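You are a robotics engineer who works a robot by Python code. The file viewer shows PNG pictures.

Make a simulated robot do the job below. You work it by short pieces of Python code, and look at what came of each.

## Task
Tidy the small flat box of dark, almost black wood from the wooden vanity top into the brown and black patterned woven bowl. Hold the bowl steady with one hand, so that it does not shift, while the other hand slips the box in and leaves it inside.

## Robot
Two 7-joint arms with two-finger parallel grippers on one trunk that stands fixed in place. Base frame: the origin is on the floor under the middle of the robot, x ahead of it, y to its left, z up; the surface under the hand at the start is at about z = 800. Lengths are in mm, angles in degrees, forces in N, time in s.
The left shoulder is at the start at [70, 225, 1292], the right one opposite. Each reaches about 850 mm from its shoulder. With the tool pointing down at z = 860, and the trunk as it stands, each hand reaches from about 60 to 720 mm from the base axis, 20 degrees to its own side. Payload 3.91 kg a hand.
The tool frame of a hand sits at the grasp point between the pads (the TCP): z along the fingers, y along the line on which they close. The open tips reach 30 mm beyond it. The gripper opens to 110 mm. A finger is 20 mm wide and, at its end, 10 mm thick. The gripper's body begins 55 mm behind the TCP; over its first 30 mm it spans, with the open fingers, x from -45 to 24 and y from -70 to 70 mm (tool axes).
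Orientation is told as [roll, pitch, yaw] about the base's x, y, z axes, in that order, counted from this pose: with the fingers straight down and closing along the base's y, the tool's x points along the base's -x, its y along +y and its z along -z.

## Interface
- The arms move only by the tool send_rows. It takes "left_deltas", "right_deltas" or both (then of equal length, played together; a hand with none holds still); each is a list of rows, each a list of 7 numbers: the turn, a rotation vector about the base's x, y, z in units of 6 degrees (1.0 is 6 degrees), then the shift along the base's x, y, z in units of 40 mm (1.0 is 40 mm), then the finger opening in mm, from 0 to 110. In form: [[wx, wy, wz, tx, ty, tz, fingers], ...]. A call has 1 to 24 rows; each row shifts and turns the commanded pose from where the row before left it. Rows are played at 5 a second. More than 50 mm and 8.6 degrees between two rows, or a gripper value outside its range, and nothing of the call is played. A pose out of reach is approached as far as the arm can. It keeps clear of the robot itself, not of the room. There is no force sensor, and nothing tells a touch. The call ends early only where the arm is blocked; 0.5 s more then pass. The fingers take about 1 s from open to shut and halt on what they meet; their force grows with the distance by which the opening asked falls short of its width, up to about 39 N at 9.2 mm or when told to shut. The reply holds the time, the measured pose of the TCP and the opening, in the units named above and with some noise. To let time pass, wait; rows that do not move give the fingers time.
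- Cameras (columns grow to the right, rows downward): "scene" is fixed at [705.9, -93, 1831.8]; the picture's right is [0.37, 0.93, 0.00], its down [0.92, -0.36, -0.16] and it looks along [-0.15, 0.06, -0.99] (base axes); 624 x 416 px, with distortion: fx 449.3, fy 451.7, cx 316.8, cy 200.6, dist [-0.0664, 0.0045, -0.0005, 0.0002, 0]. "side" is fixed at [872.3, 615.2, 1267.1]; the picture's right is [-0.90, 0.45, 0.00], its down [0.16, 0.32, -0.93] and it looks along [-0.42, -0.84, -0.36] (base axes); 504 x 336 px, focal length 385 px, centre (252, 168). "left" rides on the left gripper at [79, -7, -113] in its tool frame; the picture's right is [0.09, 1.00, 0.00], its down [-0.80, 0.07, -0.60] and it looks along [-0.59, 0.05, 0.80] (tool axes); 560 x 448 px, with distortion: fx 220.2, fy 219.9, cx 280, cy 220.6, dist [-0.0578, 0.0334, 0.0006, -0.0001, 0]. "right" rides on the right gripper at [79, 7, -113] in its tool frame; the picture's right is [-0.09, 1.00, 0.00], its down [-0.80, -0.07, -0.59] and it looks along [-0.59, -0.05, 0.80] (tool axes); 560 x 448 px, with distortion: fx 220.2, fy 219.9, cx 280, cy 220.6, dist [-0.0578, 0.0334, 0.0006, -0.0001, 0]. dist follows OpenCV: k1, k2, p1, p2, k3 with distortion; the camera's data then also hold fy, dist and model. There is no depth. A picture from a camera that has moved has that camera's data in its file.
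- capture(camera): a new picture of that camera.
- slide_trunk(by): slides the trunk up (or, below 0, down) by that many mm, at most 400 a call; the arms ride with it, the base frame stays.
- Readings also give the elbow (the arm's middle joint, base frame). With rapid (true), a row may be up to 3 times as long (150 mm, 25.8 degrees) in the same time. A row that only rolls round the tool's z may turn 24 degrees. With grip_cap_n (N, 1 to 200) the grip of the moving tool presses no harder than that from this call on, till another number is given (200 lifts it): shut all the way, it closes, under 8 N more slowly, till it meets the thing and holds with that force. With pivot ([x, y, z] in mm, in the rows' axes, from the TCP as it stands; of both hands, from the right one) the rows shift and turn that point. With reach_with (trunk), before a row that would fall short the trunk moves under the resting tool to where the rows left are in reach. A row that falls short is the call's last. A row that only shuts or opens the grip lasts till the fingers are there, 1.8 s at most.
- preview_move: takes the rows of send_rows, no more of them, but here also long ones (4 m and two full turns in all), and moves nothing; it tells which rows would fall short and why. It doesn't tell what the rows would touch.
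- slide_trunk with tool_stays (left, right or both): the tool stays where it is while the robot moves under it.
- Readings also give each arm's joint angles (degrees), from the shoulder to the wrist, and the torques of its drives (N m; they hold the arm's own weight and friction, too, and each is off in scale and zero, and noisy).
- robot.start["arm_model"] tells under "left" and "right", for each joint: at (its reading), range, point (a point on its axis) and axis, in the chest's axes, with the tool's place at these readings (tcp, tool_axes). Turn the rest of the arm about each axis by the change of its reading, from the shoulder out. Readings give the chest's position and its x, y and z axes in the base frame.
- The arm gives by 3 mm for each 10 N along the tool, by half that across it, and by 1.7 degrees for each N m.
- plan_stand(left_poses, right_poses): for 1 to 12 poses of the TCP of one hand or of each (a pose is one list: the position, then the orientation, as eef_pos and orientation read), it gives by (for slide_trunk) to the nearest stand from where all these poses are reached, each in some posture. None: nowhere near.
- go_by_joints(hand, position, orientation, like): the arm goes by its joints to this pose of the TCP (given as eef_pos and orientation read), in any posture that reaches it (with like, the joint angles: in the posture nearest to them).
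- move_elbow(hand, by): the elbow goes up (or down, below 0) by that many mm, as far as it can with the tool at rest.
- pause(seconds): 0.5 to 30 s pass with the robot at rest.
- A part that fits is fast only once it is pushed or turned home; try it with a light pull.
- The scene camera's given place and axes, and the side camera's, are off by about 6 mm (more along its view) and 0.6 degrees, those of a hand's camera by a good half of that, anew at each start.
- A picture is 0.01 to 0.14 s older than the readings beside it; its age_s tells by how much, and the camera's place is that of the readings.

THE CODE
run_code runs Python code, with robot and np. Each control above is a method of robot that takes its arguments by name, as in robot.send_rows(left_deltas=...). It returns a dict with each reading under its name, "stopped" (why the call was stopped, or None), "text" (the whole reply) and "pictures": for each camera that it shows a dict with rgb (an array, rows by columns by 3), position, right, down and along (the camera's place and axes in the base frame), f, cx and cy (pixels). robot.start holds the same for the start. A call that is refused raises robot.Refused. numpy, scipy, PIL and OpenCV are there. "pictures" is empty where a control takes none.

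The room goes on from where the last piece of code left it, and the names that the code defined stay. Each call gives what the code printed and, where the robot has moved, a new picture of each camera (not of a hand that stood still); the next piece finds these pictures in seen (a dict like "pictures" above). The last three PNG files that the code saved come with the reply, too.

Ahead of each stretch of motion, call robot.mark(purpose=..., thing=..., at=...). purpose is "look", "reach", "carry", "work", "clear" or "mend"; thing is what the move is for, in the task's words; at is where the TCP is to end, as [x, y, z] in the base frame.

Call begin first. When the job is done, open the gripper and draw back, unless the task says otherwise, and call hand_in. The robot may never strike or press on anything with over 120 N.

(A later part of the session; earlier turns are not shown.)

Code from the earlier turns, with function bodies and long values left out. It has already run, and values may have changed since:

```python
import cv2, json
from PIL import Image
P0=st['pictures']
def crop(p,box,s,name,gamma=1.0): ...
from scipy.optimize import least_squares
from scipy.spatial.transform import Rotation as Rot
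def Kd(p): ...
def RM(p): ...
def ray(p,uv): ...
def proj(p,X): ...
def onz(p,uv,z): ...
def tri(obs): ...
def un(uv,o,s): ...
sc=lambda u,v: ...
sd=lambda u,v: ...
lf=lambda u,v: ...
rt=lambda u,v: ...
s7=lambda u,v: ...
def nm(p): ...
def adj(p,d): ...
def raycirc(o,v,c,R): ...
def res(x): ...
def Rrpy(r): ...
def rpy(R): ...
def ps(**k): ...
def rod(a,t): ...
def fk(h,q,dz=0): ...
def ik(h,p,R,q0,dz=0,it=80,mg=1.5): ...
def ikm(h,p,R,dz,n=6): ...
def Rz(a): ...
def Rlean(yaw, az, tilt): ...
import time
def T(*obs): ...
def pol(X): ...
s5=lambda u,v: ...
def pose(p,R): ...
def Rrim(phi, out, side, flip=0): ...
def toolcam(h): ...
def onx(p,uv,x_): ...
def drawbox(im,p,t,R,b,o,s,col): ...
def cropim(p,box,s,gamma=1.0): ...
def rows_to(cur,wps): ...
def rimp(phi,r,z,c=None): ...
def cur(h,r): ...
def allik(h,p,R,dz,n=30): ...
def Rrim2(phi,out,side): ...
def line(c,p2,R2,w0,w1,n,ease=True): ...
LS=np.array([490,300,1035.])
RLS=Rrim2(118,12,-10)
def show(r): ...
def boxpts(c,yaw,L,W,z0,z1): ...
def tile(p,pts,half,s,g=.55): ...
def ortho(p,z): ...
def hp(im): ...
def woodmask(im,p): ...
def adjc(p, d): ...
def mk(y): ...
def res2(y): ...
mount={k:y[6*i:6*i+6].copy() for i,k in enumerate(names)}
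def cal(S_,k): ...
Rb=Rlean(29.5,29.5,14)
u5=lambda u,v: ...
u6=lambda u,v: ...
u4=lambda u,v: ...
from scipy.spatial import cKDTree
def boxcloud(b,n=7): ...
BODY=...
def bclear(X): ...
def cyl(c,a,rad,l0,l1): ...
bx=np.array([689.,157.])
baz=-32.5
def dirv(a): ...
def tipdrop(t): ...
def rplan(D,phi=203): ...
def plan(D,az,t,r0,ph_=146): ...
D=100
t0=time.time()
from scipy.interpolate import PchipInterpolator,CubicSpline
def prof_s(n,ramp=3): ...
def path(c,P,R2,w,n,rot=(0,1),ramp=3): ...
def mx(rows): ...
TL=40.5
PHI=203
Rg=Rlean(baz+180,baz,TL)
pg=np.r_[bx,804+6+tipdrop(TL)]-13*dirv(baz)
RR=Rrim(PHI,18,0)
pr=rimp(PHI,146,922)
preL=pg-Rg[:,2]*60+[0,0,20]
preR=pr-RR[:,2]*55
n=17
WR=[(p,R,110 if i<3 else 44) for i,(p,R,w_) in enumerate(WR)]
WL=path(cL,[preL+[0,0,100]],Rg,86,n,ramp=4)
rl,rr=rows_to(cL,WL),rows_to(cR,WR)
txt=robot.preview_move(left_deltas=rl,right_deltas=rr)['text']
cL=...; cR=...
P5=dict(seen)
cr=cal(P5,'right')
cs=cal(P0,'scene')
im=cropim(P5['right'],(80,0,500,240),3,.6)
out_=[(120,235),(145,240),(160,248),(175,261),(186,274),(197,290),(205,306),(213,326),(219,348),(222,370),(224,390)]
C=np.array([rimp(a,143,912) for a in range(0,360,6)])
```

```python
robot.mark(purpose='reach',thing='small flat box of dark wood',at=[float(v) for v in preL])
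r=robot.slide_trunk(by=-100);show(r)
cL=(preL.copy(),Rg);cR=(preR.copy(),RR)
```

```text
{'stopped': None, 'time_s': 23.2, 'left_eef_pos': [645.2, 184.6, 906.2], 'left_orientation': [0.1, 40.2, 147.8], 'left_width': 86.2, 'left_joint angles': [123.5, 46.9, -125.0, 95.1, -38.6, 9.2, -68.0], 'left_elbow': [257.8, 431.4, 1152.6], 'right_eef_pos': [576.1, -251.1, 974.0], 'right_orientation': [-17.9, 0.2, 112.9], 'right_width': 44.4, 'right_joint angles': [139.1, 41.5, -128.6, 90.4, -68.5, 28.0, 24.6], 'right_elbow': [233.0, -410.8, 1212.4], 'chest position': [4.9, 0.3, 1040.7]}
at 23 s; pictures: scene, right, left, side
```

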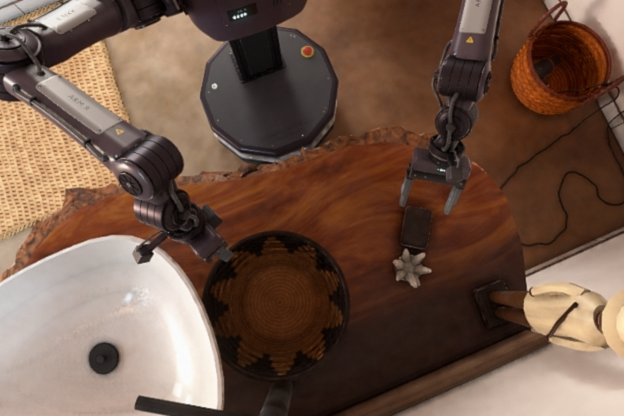

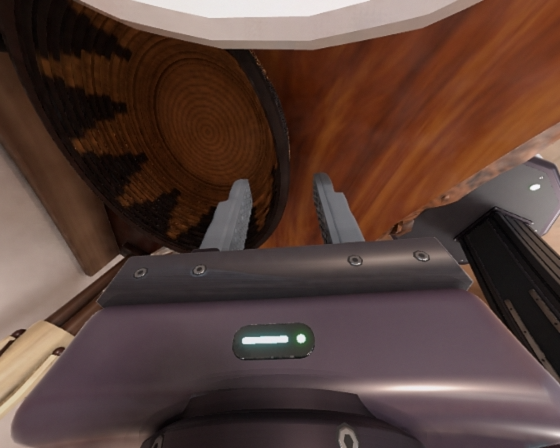

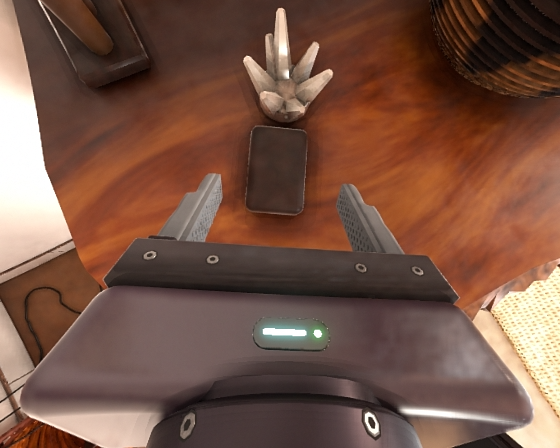

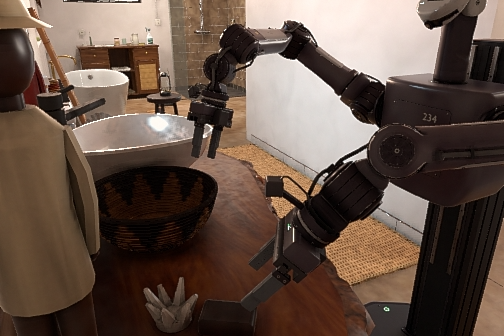

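```python
P6=dict(seen)
Image.fromarray(cropim(P6['left'],(190,90,370,240),6,.6)).save('a.png')
Image.fromarray(cropim(P6['right'],(170,30,360,260),5,.5)).save('b.png')
Image.fromarray(cropim(P5['left'],(190,110,370,240),6,.6)).save('c.png')
```

```text
at 23 s; pictures: a.png, b.png, c.png
```

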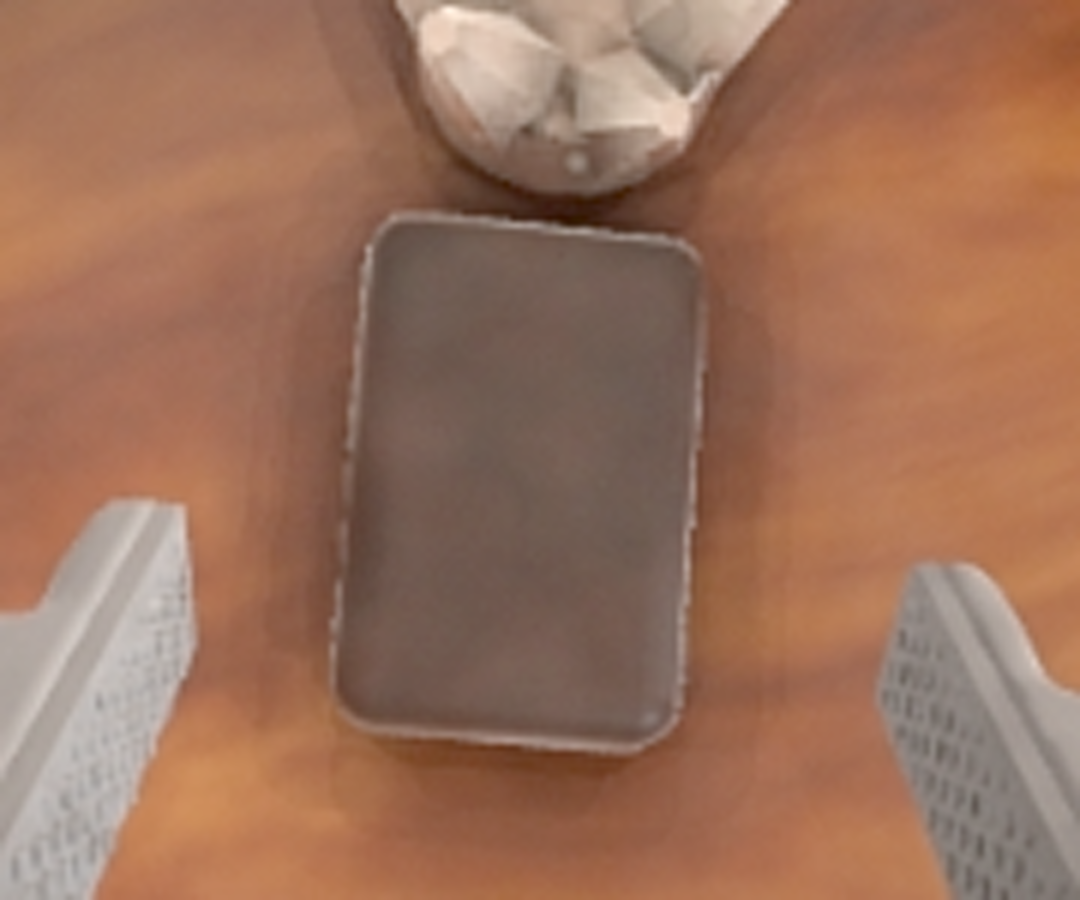

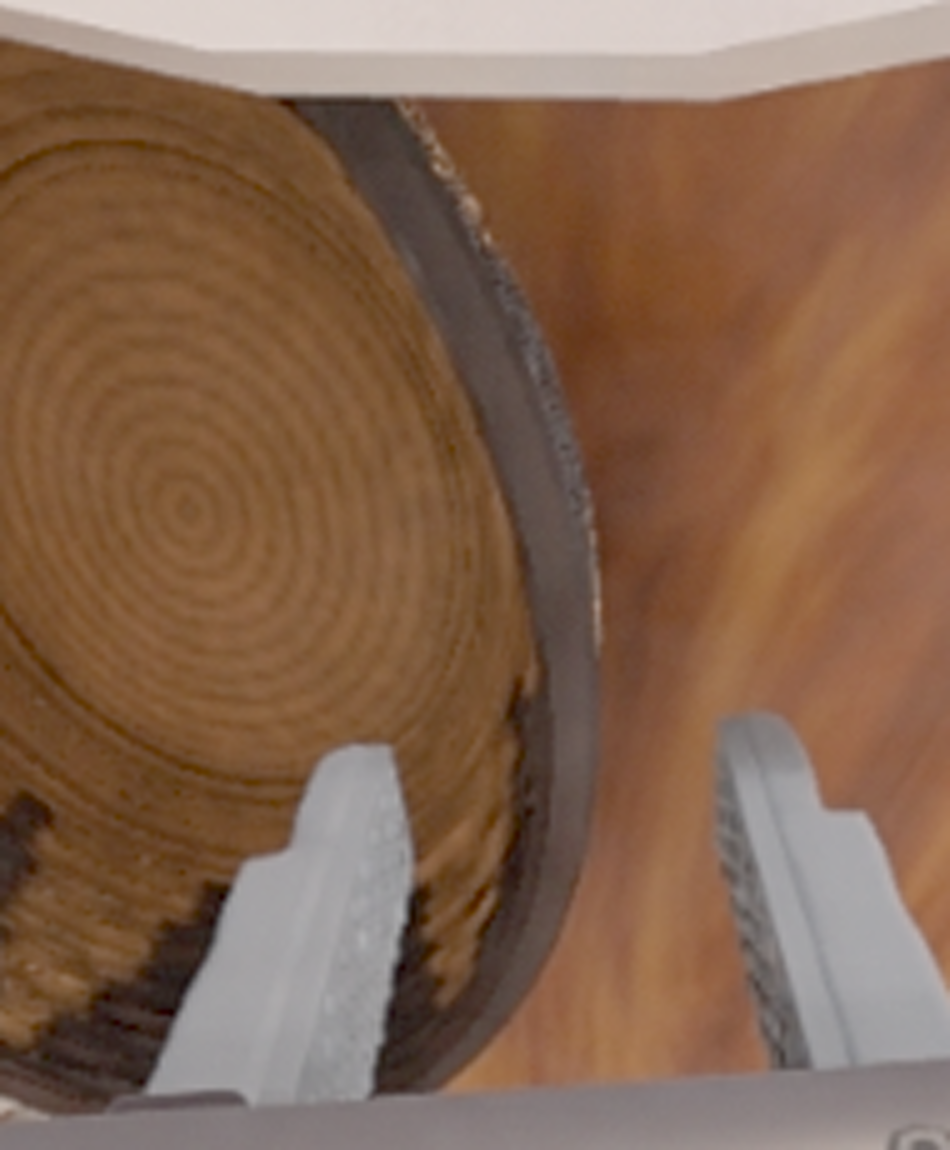

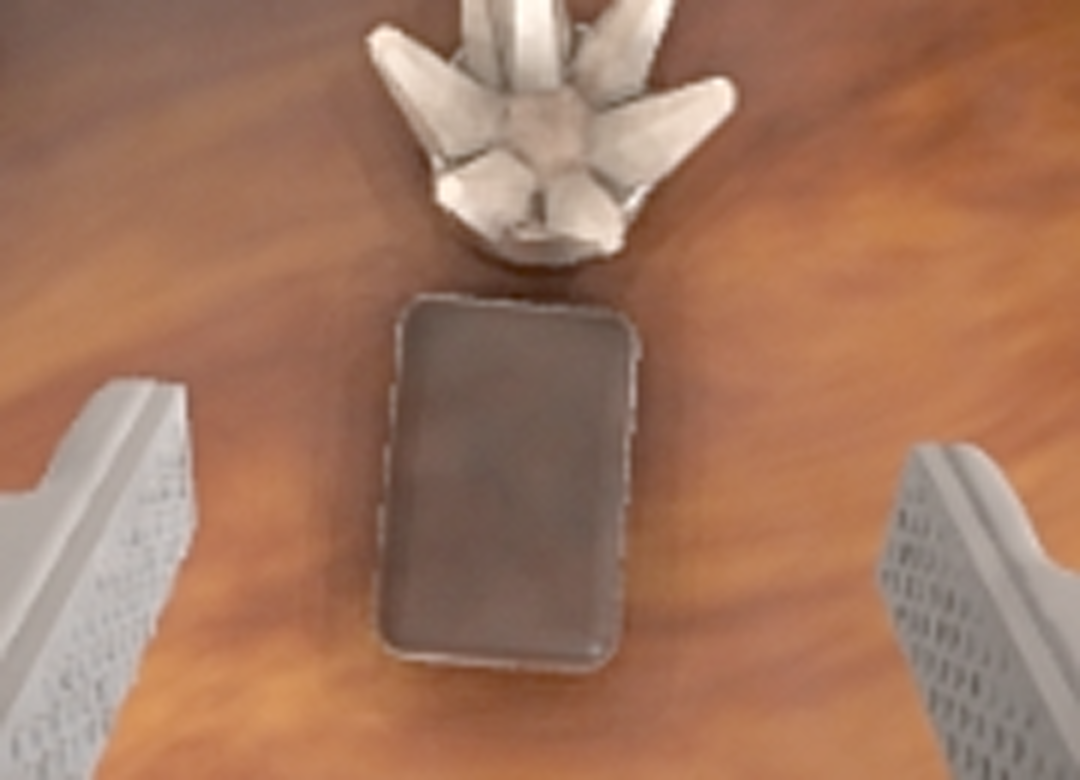

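```python
cl=cal(P6,'left');cr=cal(P6,'right')
a6=lambda u,v:un((u,v),(190,90),6);b5=lambda u,v:un((u,v),(170,30),5);c6=lambda u,v:un((u,v),(190,110),6)
def rect(cam,f,cs_,z=827):
    Q=np.array([onz(cam,f(*q),z) for q in cs_]);e=(Q[0]-Q[3]+Q[1]-Q[2])/2;w_=(Q[1]-Q[0]+Q[2]-Q[3])/2
    return Q.mean(0),np.linalg.norm(e),np.linalg.norm(w_),np.degrees(np.arctan2(e[1],e[0])),np.degrees(np.arctan2(w_[1],w_[0]))+90
print(rect(cl,a6,[(368,208),(708,238),(676,758),(326,728)]))
print(rect(cal(P5,'left'),c6,[(398,292),(640,312),(617,675),(373,657)]))
def intool(cam,t,R):
    p=dict(cam);p['position']=R.T@(cam['position']-t)
    for k in('right','down','along'):p[k]=R.T@cam[k]
    return p
tL=intool(cl,*cur('left',r));tR=intool(cr,*cur('right',r));print(tL['position'],tR['position'])
print('L tips',[onx(tL,a6(*q),xx) for q,xx in[((186,506),10),((910,568),10),((198,640),-10),((877,690),-10)]])
print('R tips',[onx(tR,b5(*q),xx) for q,xx in[((390,746),10),((718,720),10),((413,870),-10),((716,835),-10)]])
r3=lambda u,v:un((u,v),(80,0),3)
cr5=cal(P5,'right')
inner=[(cr,b5(*q)) for q in[(330,150),(400,265),(470,410),(515,530),(540,660)]]+[(cr5,r3(*q)) for q in[(612,185),(655,285),(672,380)]]
outer=[(cr,b5(*q)) for q in[(600,730),(585,870),(540,980),(470,1065)]]+[(cr5,r3(*q)) for q in[(660,215),(692,320),(697,430),(665,550),(590,630),(530,652),(95,170),(112,300),(160,425),(250,555),(350,628),(110,80)]]
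def res3(v):
    rs=[(raycirc(*ray(c_,uv),v[:3],v[3])+v[4]) for c_,uv in inner]+[(raycirc(*ray(c_,uv),v[:3],v[3])-v[4]) for c_,uv in outer]
    return np.r_[rs,(v[2]-913)/3,(v[3]-143)/2]
S3=least_squares(res3,[727,-188,912,143,5]);print(S3.x,S3.fun)
print('centre',tri([(cr,b5(187,510)),(cr5,r3(478,348)),(cal(P0,'scene'),un((398,570),(180,160),4))]),onz(cr,b5(187,510),812),onz(cr5,r3(478,348),812))
```

```text
(array([687.95, 158.95, 827.  ]), np.float64(91.44977011957474), np.float64(59.182929839689336), np.float64(-32.55833267770399), np.float64(-32.74871400137644))
(array([688.9 , 158.39, 827.  ]), np.float64(91.01248255734441), np.float64(59.8398358173803), np.float64(-32.18685847326902), np.float64(-32.46145491879895))
[  77.7    -6.18 -119.37] [  77.89    7.55 -114.63]
L tips [array([ 10.  , -41.48,  23.23]), array([10.  , 44.03, 21.47]), array([-10.  , -42.06,  26.5 ]), array([-10.  ,  45.73,  26.11])]
R tips [array([ 10.  , -23.06,  29.86]), array([10.  , 23.94, 29.6 ]), array([-10.  , -22.83,  27.92]), array([-10.  ,  23.77,  31.48])]
[ 726.13 -193.39  913.12  143.73    4.9 ] [-0.15 -0.31 -0.24  0.41  0.26  0.44  0.19 -0.34  0.03  0.18 -0.53 -1.46
  0.41  0.37 -0.13  0.83  0.46 -1.11  0.16 -0.69 -0.93  1.62  1.36 -0.3
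  0.04  0.37]
centre (array([ 729.58, -191.15,  806.72]), [0.9, 0.8, 1.2]) [ 727.48 -193.96  812.  ] [ 727.19 -194.09  812.  ]
at 23 s; pictures: none, as the robot has not moved
```

```python
bx=np.array([688.7,157.8]);pg=np.r_[bx,804+5+tipdrop(TL)]-13*dirv(baz)
t,R=cur('right',r);v=S3.x
C=np.array([rimp(a,v[3],v[2],v[:2]) for a in np.arange(180,230,.05)]);Ct=(C-t)@R;k=np.abs(Ct[:,0]).argmin();print('rim in tool frame',Ct[k],Ct[k+80]-Ct[k-80])
pr=cR[0]+RR@np.array([0,Ct[k,1]-.4,Ct[k,2]-9.5]);print(pg,pr)
n=9
WL=path(cL,[pg],Rg,86,n);WR=path(cR,[pr],RR,44,n)
rl,rr=rows_to(cL,WL),rows_to(cR,WR)
txt=robot.preview_move(left_deltas=rl,right_deltas=rr)['text'];print(txt)
if 'every row' in txt:
    robot.mark(purpose='reach',thing='small flat box of dark wood and the rim of the woven bowl',at=[float(v) for v in pg])
    r=robot.send_rows(left_deltas=rl,right_deltas=rr);show(r)
    cL=(pg.copy(),Rg);cR=(pr.copy(),RR)
```

```text
rim in tool frame [-0.01  2.52 63.16] [20.04  0.69 -0.15]
[677.74 164.78 838.31] [ 590.57 -246.29  922.62]
every row is in reach
{'stopped': None, 'time_s': 25.4, 'left_eef_pos': [678.0, 164.9, 838.8], 'left_orientation': [0.2, 40.2, 147.8], 'left_width': 86.2, 'left_joint angles': [112.7, 40.1, -125.0, 86.5, -31.4, 6.5, -69.3], 'left_elbow': [297.4, 405.3, 1122.8], 'right_eef_pos': [590.5, -244.8, 921.0], 'right_orientation': [-17.8, 0.2, 112.9], 'right_width': 44.4, 'right_joint angles': [130.9, 42.3, -126.2, 90.6, -65.2, 21.9, 25.5], 'right_elbow': [253.0, -416.6, 1186.0], 'chest position': [5.5, 0.6, 1042.1]}
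at 25 s; pictures: scene, right, left, side
```

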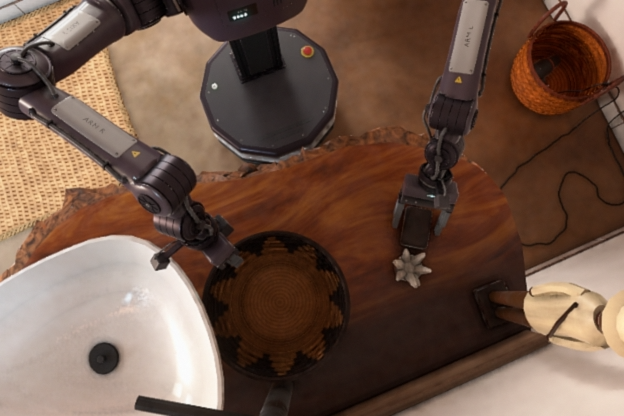

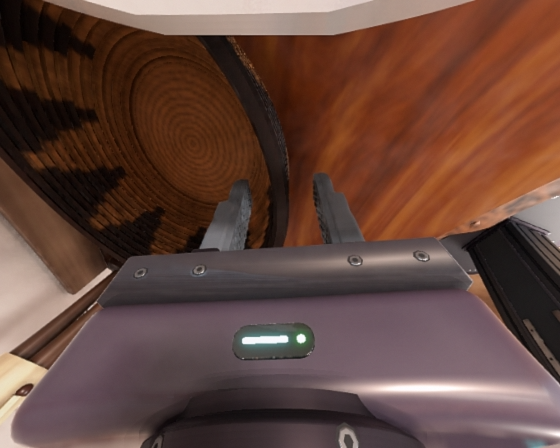

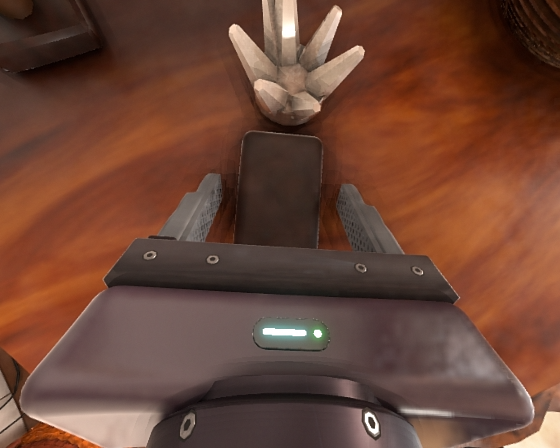

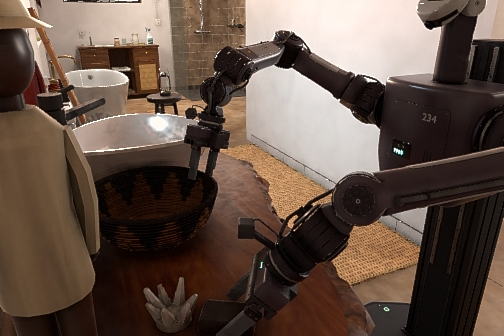

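```python
P7=dict(seen);cr=cal(P7,'right');t,R=cur('right',r)
im=cropim(P7['right'],(200,100,360,260),6,.5)
def dots(im,cam,X,o,s,col):
    for q in (proj(cam,X)-o+.5)*s-.5: cv2.circle(im,tuple(map(int,q.round())),3,col,-1)
dots(im,cr,np.array([[xx,0.4,9.5] for xx in(-10,0,10)])@R.T+t,(200,100),6,(0,255,0))
for rr_ in(-4.9,4.9): dots(im,cr,np.array([rimp(a,v[3]+rr_,v[2],v[:2]) for a in np.arange(180,230,2)]),(200,100),6,(255,255,0))
Image.fromarray(im).save('a.png')
Image.fromarray(np.hstack([cropim(P7['side'],(170,120,250,230),7,.45),cropim(P7['side'],(190,226,300,336),7,.45)])).save('b.png')
Image.fromarray(cropim(P7['left'],(190,100,370,260),5,.6)).save('c.png')
```

```text
at 25 s; pictures: a.png, b.png, c.png
```

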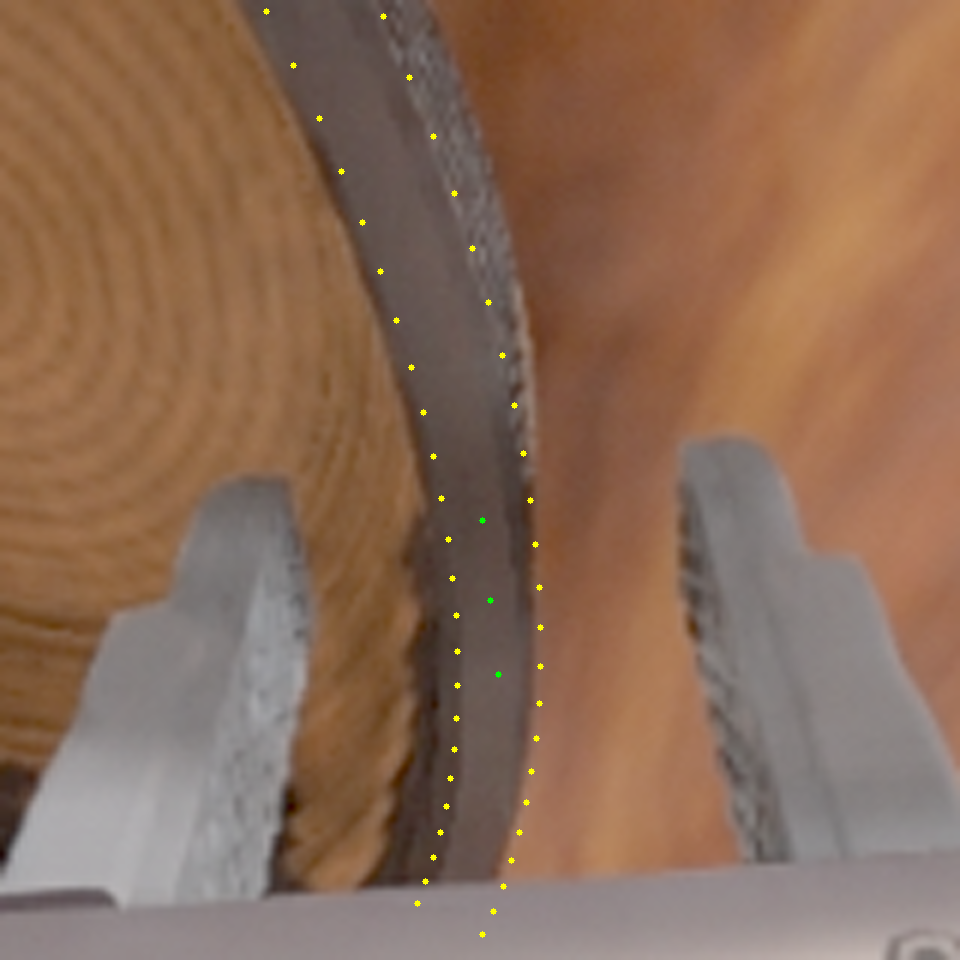

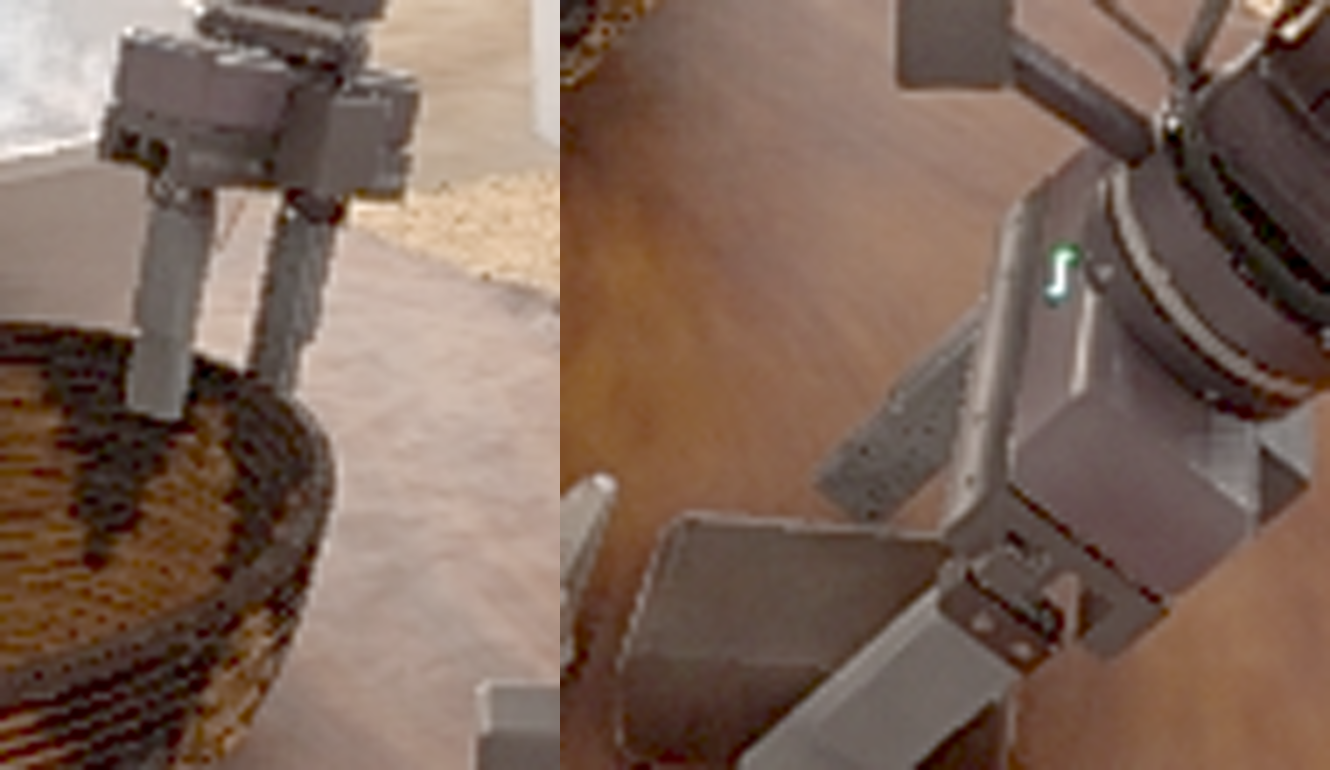

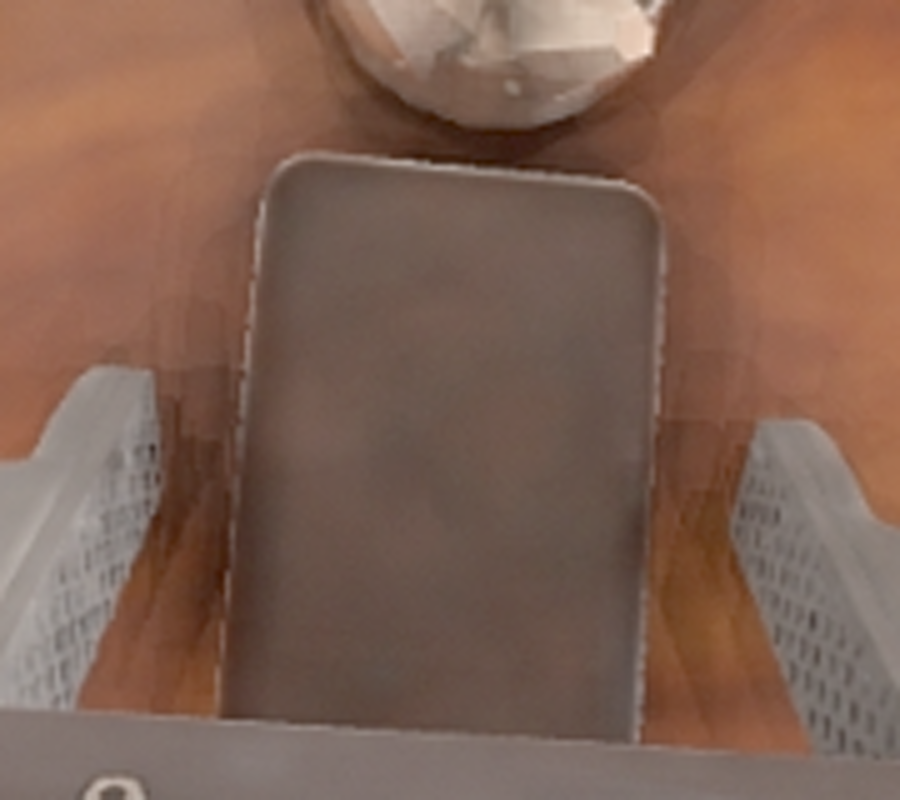

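```python
cd=cal(P7,'side');t,R=cur('left',r)
f7=lambda u,v:un((u-560,v),(190,226),7)
def onplane(cam,uv,p0,nrm_):
    o,d=ray(cam,uv);return o+d*((p0-o)@nrm_)/(d@nrm_)
ny=R[:,1] if R[1,1]<0 else -R[:,1]
print('far tip corners',onplane(cd,f7(815,482),t+ny*43,ny),onplane(cd,f7(868,522),t+ny*43,ny),'box edge',onplane(cd,f7(868,523),t+ny*28.5,ny))
pg=pg+[0,0,-3];pr2=pr+RR@np.array([0,-.7,0])
rl=rows_to(cL,[(pg,Rg,86),(pg,Rg,0)]+[(pg,Rg,0)]*5);rr=rows_to(cR,[(pr2,RR,44),(pr2,RR,0)]+[(pr2,RR,0)]*5)
robot.mark(purpose='reach',thing='small flat box of dark wood and the rim of the woven bowl',at=[float(v) for v in pg])
r=robot.send_rows(left_deltas=rl,right_deltas=rr,grip_cap_n=22);show(r)
cL=(pg.copy(),Rg);cR=(pr2.copy(),RR)
```

```text
far tip corners [673.73 116.69 829.7 ] [662.83 123.55 818.71] box edge [668.57 137.11 830.76]
{'stopped': None, 'time_s': 28.7, 'left_eef_pos': [677.3, 163.9, 835.8], 'left_orientation': [0.2, 40.4, 147.7], 'left_width': 59.5, 'left_joint angles': [112.2, 40.0, -125.0, 86.4, -31.0, 6.2, -69.4], 'left_elbow': [296.4, 405.4, 1124.1], 'right_eef_pos': [590.5, -244.8, 921.9], 'right_orientation': [-17.9, 0.4, 113.3], 'right_width': 9.9, 'right_joint angles': [130.9, 42.3, -126.1, 90.4, -65.2, 21.9, 24.9], 'right_elbow': [253.0, -416.6, 1186.0], 'chest position': [3.8, 0.8, 1040.9]}
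at 29 s; pictures: scene, right, left, side
```

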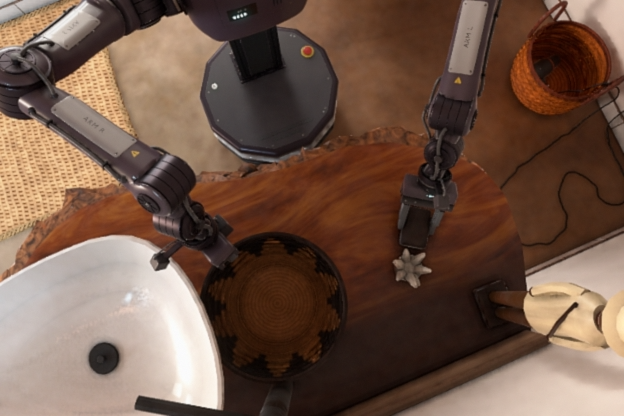

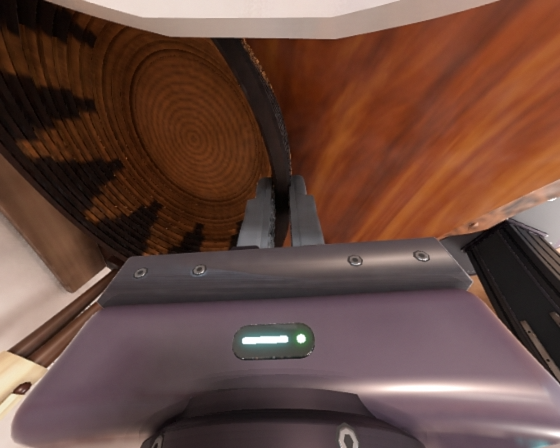

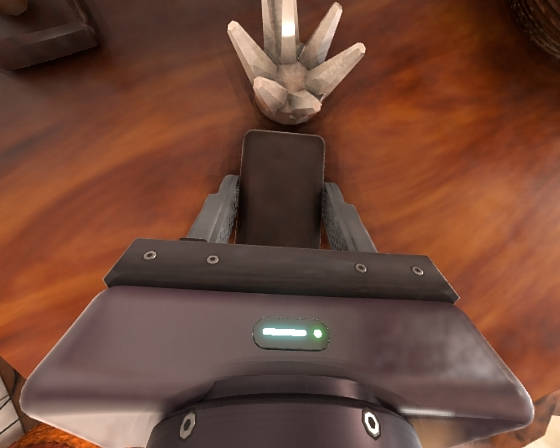

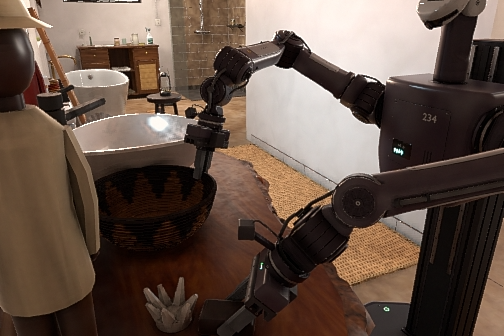

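```python
P8=dict(seen)
Image.fromarray(np.hstack([cropim(P7['scene'],(190,215,365,395),4,.5),cropim(P8['scene'],(190,215,365,395),4,.5)])).save('a.png')
Image.fromarray(np.hstack([cropim(P7['side'],(85,150,230,265),5,.45),cropim(P8['side'],(85,150,230,265),5,.45)])).save('b.png')
Image.fromarray(np.hstack([cropim(P7['right'],(80,20,330,260),3,.5),cropim(P8['right'],(80,20,330,260),3,.5)])).save('c.png')
def shift(a,b,box,sr=8):
    g=lambda p:cv2.resize(np.sqrt(p['rgb'].mean(2)).astype(np.float32),None,fx=4,fy=4,interpolation=cv2.INTER_CUBIC)
    A,B=g(a),g(b);x0,y0,x1,y1=[4*k for k in box];s=4*sr
    c=cv2.matchTemplate(B[y0-s:y1+s,x0-s:x1+s],A[y0:y1,x0:x1],cv2.TM_CCOEFF_NORMED);i,j=np.unravel_index(c.argmax(),c.shape)
    return (j-s)/4,(i-s)/4,round(float(c.max()),2)
for n,b in dict(centre=(262,285,298,320),left=(310,270,345,340),far=(245,345,310,378),near=(255,234,320,258)).items(): print(n,shift(P0['scene'],P7['scene'],b),shift(P0['scene'],P8['scene'],b))
for n,b in dict(near=(115,215,185,240),far=(115,168,180,200)).items(): print('side',n,shift(P0['side'],P7['side'],b),shift(P0['side'],P8['side'],b))
```

```text
centre (np.float64(0.0), np.float64(0.0), 0.96) (np.float64(-2.25), np.float64(1.0), 0.92)
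left (np.float64(0.0), np.float64(0.0), 0.93) (np.float64(-2.25), np.float64(2.75), 0.81)
far (np.float64(0.0), np.float64(0.0), 0.66) (np.float64(-4.0), np.float64(1.5), 0.58)
near (np.float64(0.0), np.float64(0.0), 0.96) (np.float64(-0.75), np.float64(0.75), 0.87)
side near (np.float64(0.0), np.float64(0.0), 0.97) (np.float64(-2.75), np.float64(-1.25), 0.8)
side far (np.float64(0.0), np.float64(0.0), 0.91) (np.float64(0.75), np.float64(-1.0), 0.8)
at 29 s; pictures: a.png, b.png, c.png
```

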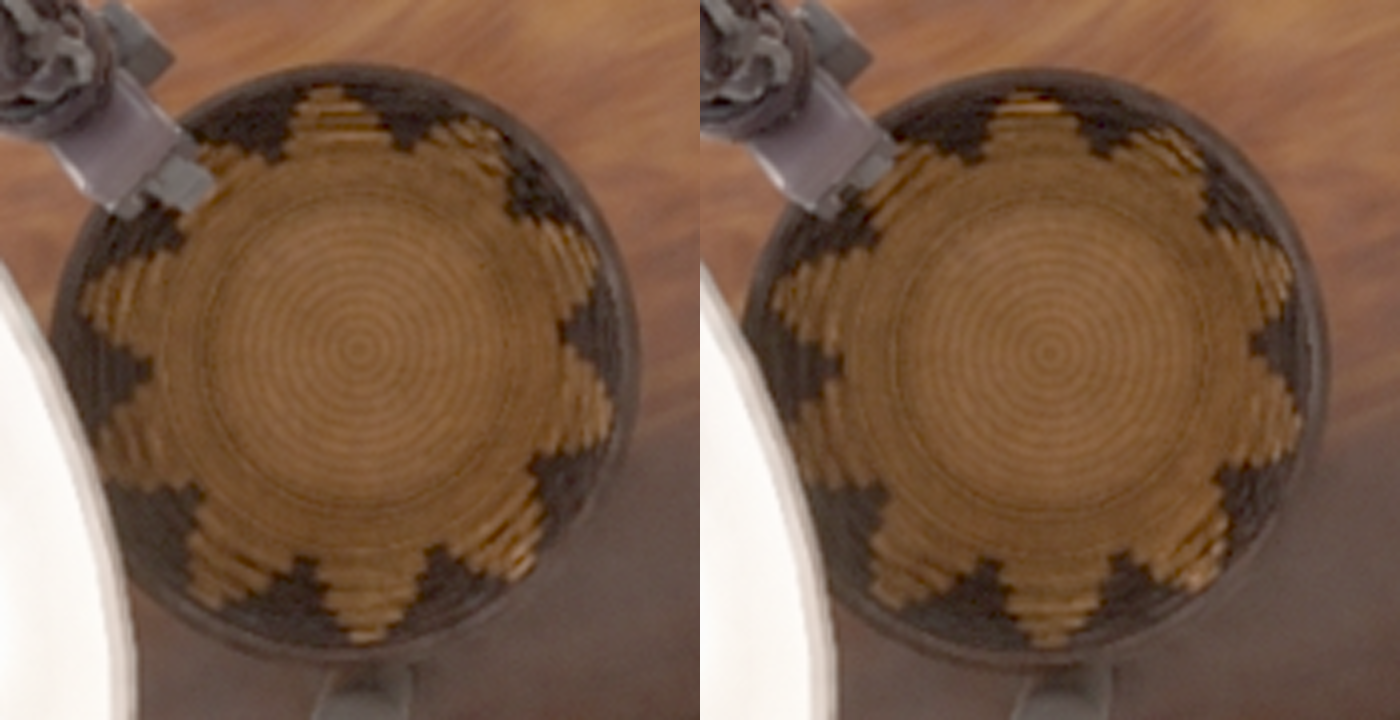

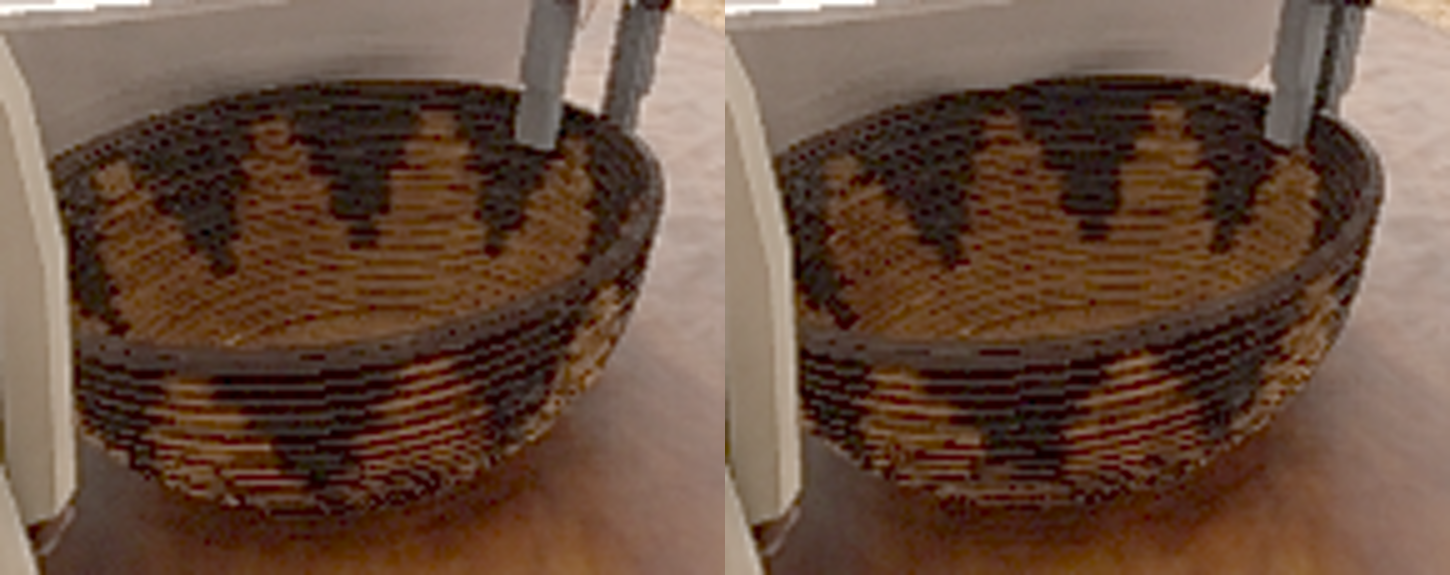

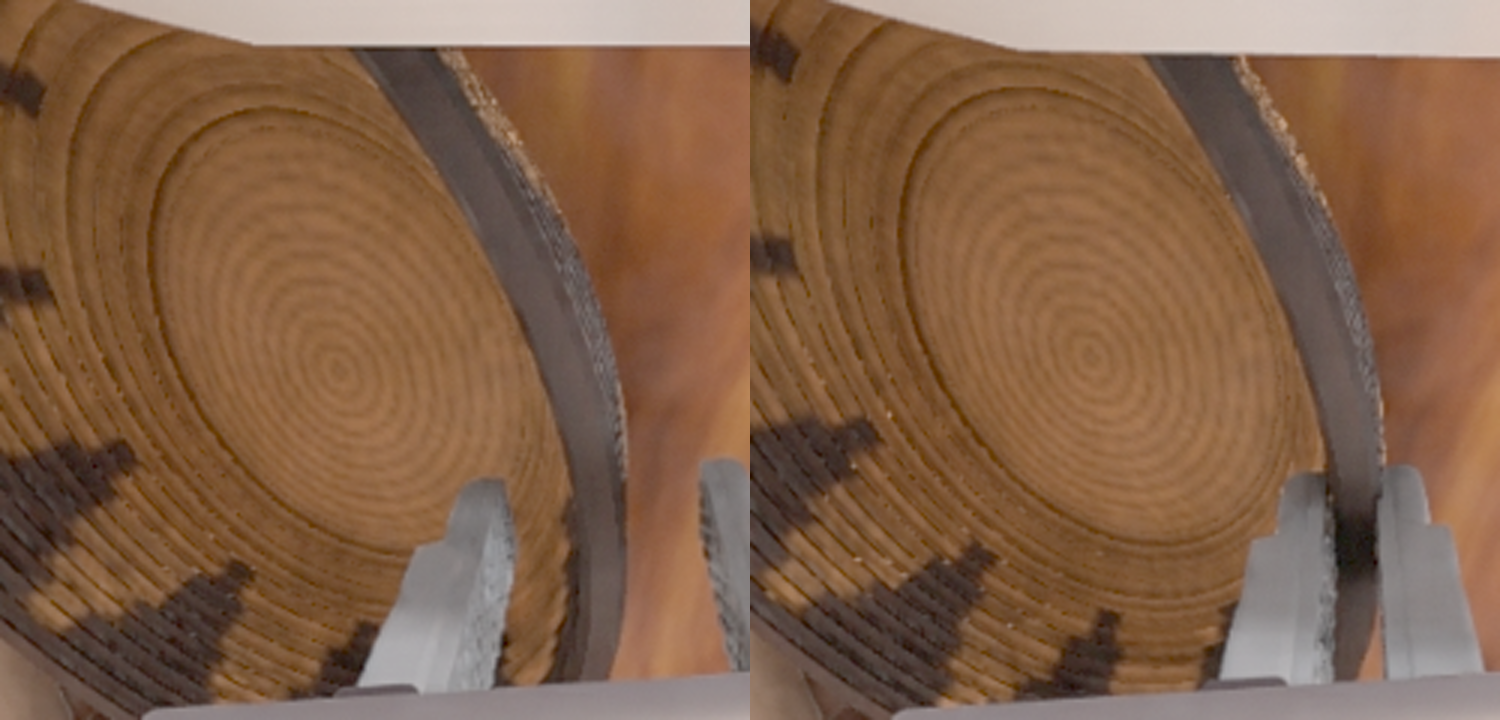

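```python
Image.fromarray(cropim(P5['left'],(370,0,560,160),6,.55)).save('a.png')
cl5=cal(P5,'left')
half=mount['left']*np.array([1,.4,.35,.4,1,1])
for cam in(cl5,adjc(P5['left'],half),P5['left']): print(proj(cam,[[727.2,-188.3,811],[727,-193.5,811]]))
bc0=np.array([727.2,-188.3]);bc=np.array([727.2,-194.5])
def carry(az,t,pp):
    Rp=Rlean(az+180,az,t);b=-dirv(az)
    return [(pg-Rg[:,2]*70+[0,0,15],Rg,0),([640,50,975],Rlean((az+baz)/2+180,(az+baz)/2,t),0),(pp+b*65+[0,0,125],Rp,0),(pp+b*20+[0,0,50],Rp,0),(pp,Rp,0)],Rp
for az in(-42,-50,-58):
  for t in(40.5,42.5,44.5):
    for ph_ in(130,160):
        lo,hi=-4,28
        for k in range(4):
            m=(lo+hi)/2;pp=rimp(ph_,m,847.5+(t-40.5)*.3);W,Rp=carry(az,t,pp)
            if 'every row' in robot.preview_move(left_deltas=rows_to(cL,W))['text']: hi=m
            else: lo=m
        pp=rimp(ph_,hi,847.5+(t-40.5)*.3)+2*dirv(140)
        print(az,t,ph_,hi,pp.round(),round(float(bclear(BODY@Rp.T+pp)),1))
```

```text
[[440.33  80.23]
 [442.88  79.04]]
[[441.77  79.64]
 [444.35  78.43]]
[[443.28  79.62]
 [445.88  78.4 ]]
-42 40.5 130 20.0 [ 713. -178.  848.] 10.5
-42 40.5 160 22.0 [ 705. -186.  848.] 10.0
-42 42.5 130 14.0 [ 717. -182.  848.] 11.1
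-42 42.5 160 14.0 [ 713. -188.  848.] 11.8
-42 44.5 130 8.0 [ 721. -187.  849.] 10.7
-42 44.5 160 8.0 [ 718. -190.  849.] 11.0
-50 40.5 130 20.0 [ 713. -178.  848.] 10.4
-50 40.5 160 20.0 [ 707. -186.  848.] 11.9
-50 42.5 130 14.0 [ 717. -182.  848.] 11.0
-50 42.5 160 14.0 [ 713. -188.  848.] 12.5
-50 44.5 130 8.0 [ 721. -187.  849.] 10.7
-50 44.5 160 8.0 [ 718. -190.  849.] 11.3
-58 40.5 130 20.0 [ 713. -178.  848.] 10.5
-58 40.5 160 22.0 [ 705. -186.  848.] 11.7
-58 42.5 130 16.0 [ 715. -181.  848.] 9.4
-58 42.5 160 16.0 [ 711. -188.  848.] 11.9
-58 44.5 130 10.0 [ 719. -186.  849.] 9.7
-58 44.5 160 10.0 [ 716. -190.  849.] 10.7
at 29 s; pictures: scene, side, a.png
```

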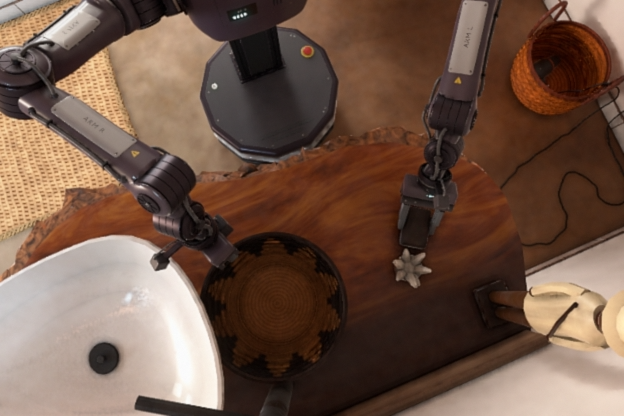

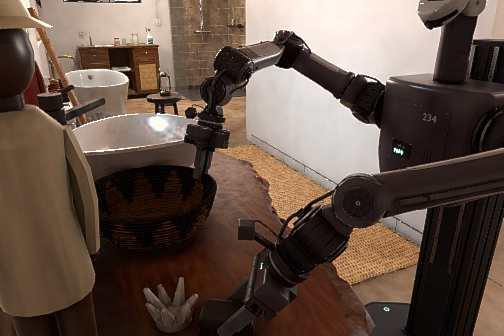

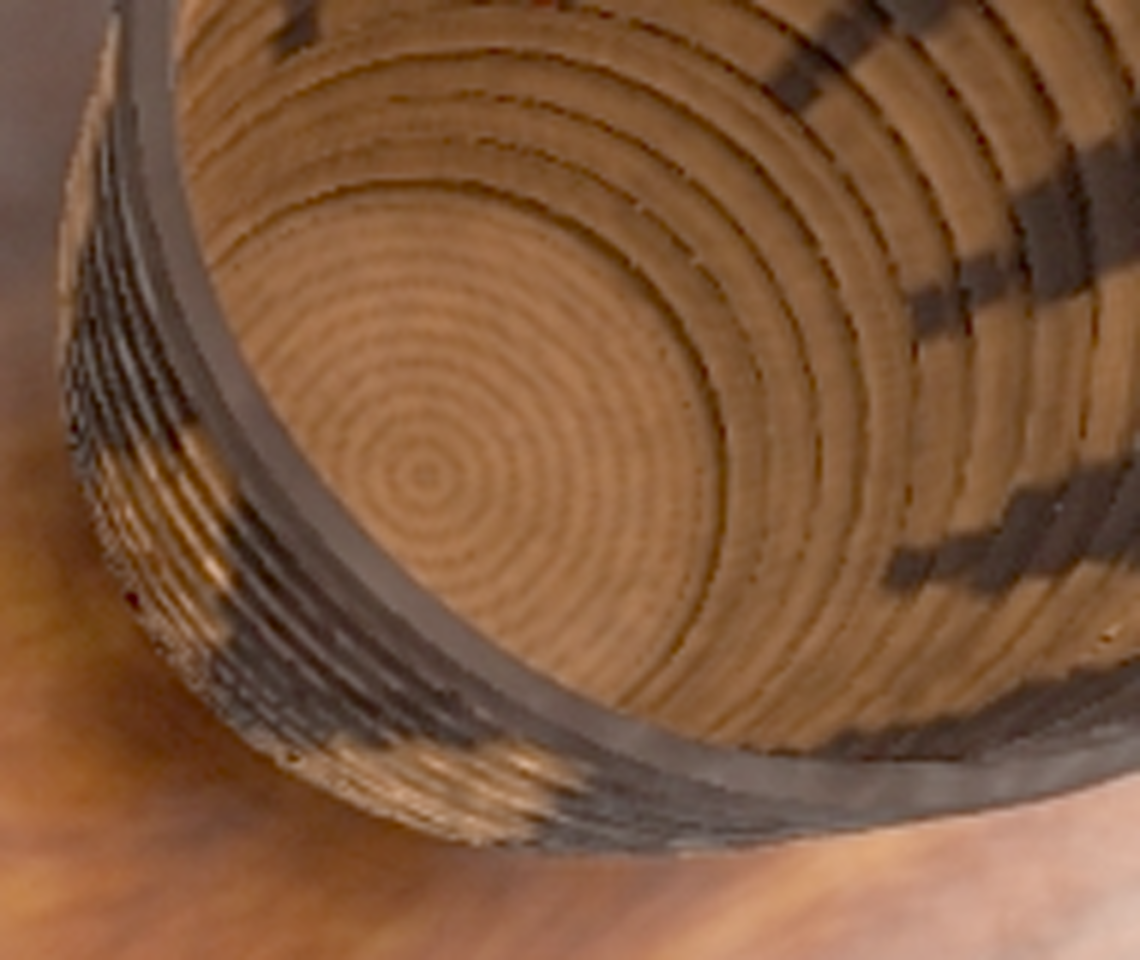

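```python
bc=np.array([727.8,-194.2])
AZ=-50;TP=41.5;Rp=Rlean(AZ+180,AZ,TP);pp=np.array([710.5,-187,848.]);b=-dirv(AZ)
BOXT=((boxcloud([(-45,45),(-30,30),(804,831)])@Rz(baz).T+[bx[0],bx[1],0])-pg)@Rg
FING=np.concatenate([boxcloud([(-10,10),(30,45),(-55,30)],5),boxcloud([(-10,10),(-45,-30),(-55,30)],5)])
RBODY=np.concatenate([BODY,boxcloud([(-10,10),(-20,20),(-55,30)],6),cyl(np.array([0,0,-190.]),np.array([0,0,1.]),65,-35,35)])@RR.T+cR[0];RT=cKDTree(RBODY)
def check(W,q):
    for p,R,w_ in W:
        q,e=ik('left',p,R,q,-250,it=40,mg=1);_,_,ps_,ax=fk('left',q,-250)
        wr=np.concatenate([cyl(ps_[5],ax[5],35,-60,60),cyl(ps_[4],ax[4],42,-45,45)])
        allp=np.concatenate([BODY@R.T+p,FING@R.T+p,BOXT@R.T+p,wr])
        print(p.round(),'box %.0f body %.0f fing %.0f wrist %.0f | right hand %.0f'%(bclear(BOXT@R.T+p),bclear(BODY@R.T+p),bclear(FING@R.T+p),bclear(wr),RT.query(allp)[0].min()),q.round(),round(e,1))
    return q
hov=pp+b*45+[0,0,112]
WL=path(cL,[pg-dirv(baz)*14+[0,0,24],[652,140,915],[645,20,975],[660,-95,978],hov],Rp,0,20,rot=(.15,.95),ramp=5)
WD=path((hov,Rp),[pp+b*14+[0,0,45],pp],Rp,0,10)
q=check(WL,np.array(r['left_joint angles']));print();check(WD,q)
rl=rows_to(cL,WL);print(mx(rl))
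print(robot.preview_move(left_deltas=rows_to(cL,WL+[WD[2],WD[4],WD[6],WD[-1]]))['text'])
```

```text
[675. 167. 840.] box 173 body 190 fing 184 wrist 253 | right hand 350 [ 112.   41. -125.   87.  -31.    6.  -70.] 0.0
[671. 171. 849.] box 174 body 194 fing 185 wrist 260 | right hand 351 [ 114.   42. -125.   88.  -32.    6.  -70.] 0.2
[665. 172. 862.] box 172 body 197 fing 184 wrist 268 | right hand 349 [ 116.   43. -125.   90.  -33.    7.  -69.] 0.2
[660. 166. 880.] box 162 body 195 fing 174 wrist 272 | right hand 340 [ 118.   43. -124.   92.  -36.    7.  -68.] 0.0
[654. 151. 903.] box 144 body 188 fing 157 wrist 273 | right hand 322 [ 120.   42. -123.   93.  -38.    8.  -66.] 0.0
[651. 135. 920.] box 127 body 181 fing 140 wrist 271 | right hand 305 [ 122.   41. -121.   93.  -39.    9.  -65.] 0.0
[649. 115. 936.] box 108 body 173 fing 123 wrist 268 | right hand 282 [ 123.   38. -120.   92.  -40.   11.  -64.] 0.0
[647.  93. 950.] box 86 body 164 fing 104 wrist 265 | right hand 256 [ 123.   36. -119.   91.  -41.   12.  -63.] 0.0
[646.  68. 963.] box 65 body 156 fing 87 wrist 260 | right hand 230 [ 124.   33. -117.   90.  -42.   13.  -62.] 0.0
[645.  43. 971.] box 47 body 148 fing 72 wrist 254 | right hand 203 [ 124.   29. -116.   88.  -42.   14.  -61.] 0.0
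[645.  19. 975.] box 33 body 139 fing 58 wrist 246 | right hand 178 [ 123.   26. -115.   86.  -42.   14.  -60.] 0.0
[646.  -6. 976.] box 28 body 127 fing 45 wrist 235 | right hand 154 [ 122.   22. -114.   83.  -42.   15.  -60.] 0.0
[649. -32. 977.] box 29 body 115 fing 34 wrist 222 | right hand 131 [ 122.   18. -114.   80.  -41.   16.  -59.] 0.0
[653. -58. 978.] box 30 body 103 fing 32 wrist 208 | right hand 109 [ 121.   14. -113.   76.  -41.   17.  -60.] 0.0
[658. -83. 978.] box 30 body 92 fing 33 wrist 194 | right hand 87 [ 120.   10. -113.   71.  -40.   18.  -60.] 0.0
[ 663. -107.  977.] box 28 body 80 fing 44 wrist 178 | right hand 69 [ 118.    5. -113.   66.  -40.   20.  -61.] 0.0
[ 670. -126.  972.] box 28 body 69 fing 57 wrist 163 | right hand 58 [ 117.    1. -114.   61.  -39.   22.  -62.] 0.0
[ 675. -139.  966.] box 33 body 61 fing 60 wrist 150 | right hand 51 [ 116.   -2. -115.   56.  -38.   23.  -62.] 0.0
[ 679. -148.  962.] box 38 body 57 fing 63 wrist 142 | right hand 47 [ 115.   -4. -115.   53.  -38.   24.  -62.] 0.0
[ 682. -153.  960.] box 41 body 56 fing 65 wrist 138 | right hand 44 [ 114.   -5. -115.   51.  -38.   24.  -63.] 0.1

[ 683. -154.  956.] box 41 body 52 fing 64 wrist 133 | right hand 42 [ 114.   -6. -116.   51.  -38.   24.  -63.] 0.1
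[ 686. -158.  947.] box 44 body 44 fing 61 wrist 123 | right hand 38 [ 112.   -7. -116.   49.  -37.   24.  -63.] 0.2
[ 691. -163.  933.] box 46 body 35 fing 58 wrist 107 | right hand 34 [ 111.   -9. -117.   47.  -36.   24.  -63.] 0.0
[ 695. -168.  919.] box 47 body 29 fing 55 wrist 92 | right hand 35 [ 109.  -10. -118.   44.  -35.   24.  -64.] 0.0
[ 698. -173.  905.] box 45 body 24 fing 50 wrist 77 | right hand 37 [ 107.  -12. -119.   41.  -34.   24.  -64.] 0.0
[ 702. -177.  891.] box 42 body 19 fing 49 wrist 62 | right hand 39 [ 105.  -14. -120.   38.  -33.   25.  -64.] 0.0
[ 705. -181.  877.] box 33 body 16 fing 36 wrist 47 | right hand 43 [ 102.  -15. -121.   35.  -32.   25.  -65.] 0.0
[ 708. -184.  863.] box 19 body 17 fing 22 wrist 33 | right hand 45 [ 100.  -17. -122.   32.  -31.   25.  -65.] 0.0
[ 710. -186.  853.] box 9 body 15 fing 12 wrist 24 | right hand 45 [  99.  -18. -123.   30.  -31.   26.  -65.] 0.0
[ 710. -187.  848.] box 4 body 12 fing 7 wrist 19 | right hand 44 [  98.  -19. -124.   29.  -30.   26.  -65.] 0.1
(np.float64(1.369400471856191), np.float64(27.63173416216205))
every row is in reach
at 29 s; pictures: scene, side
```

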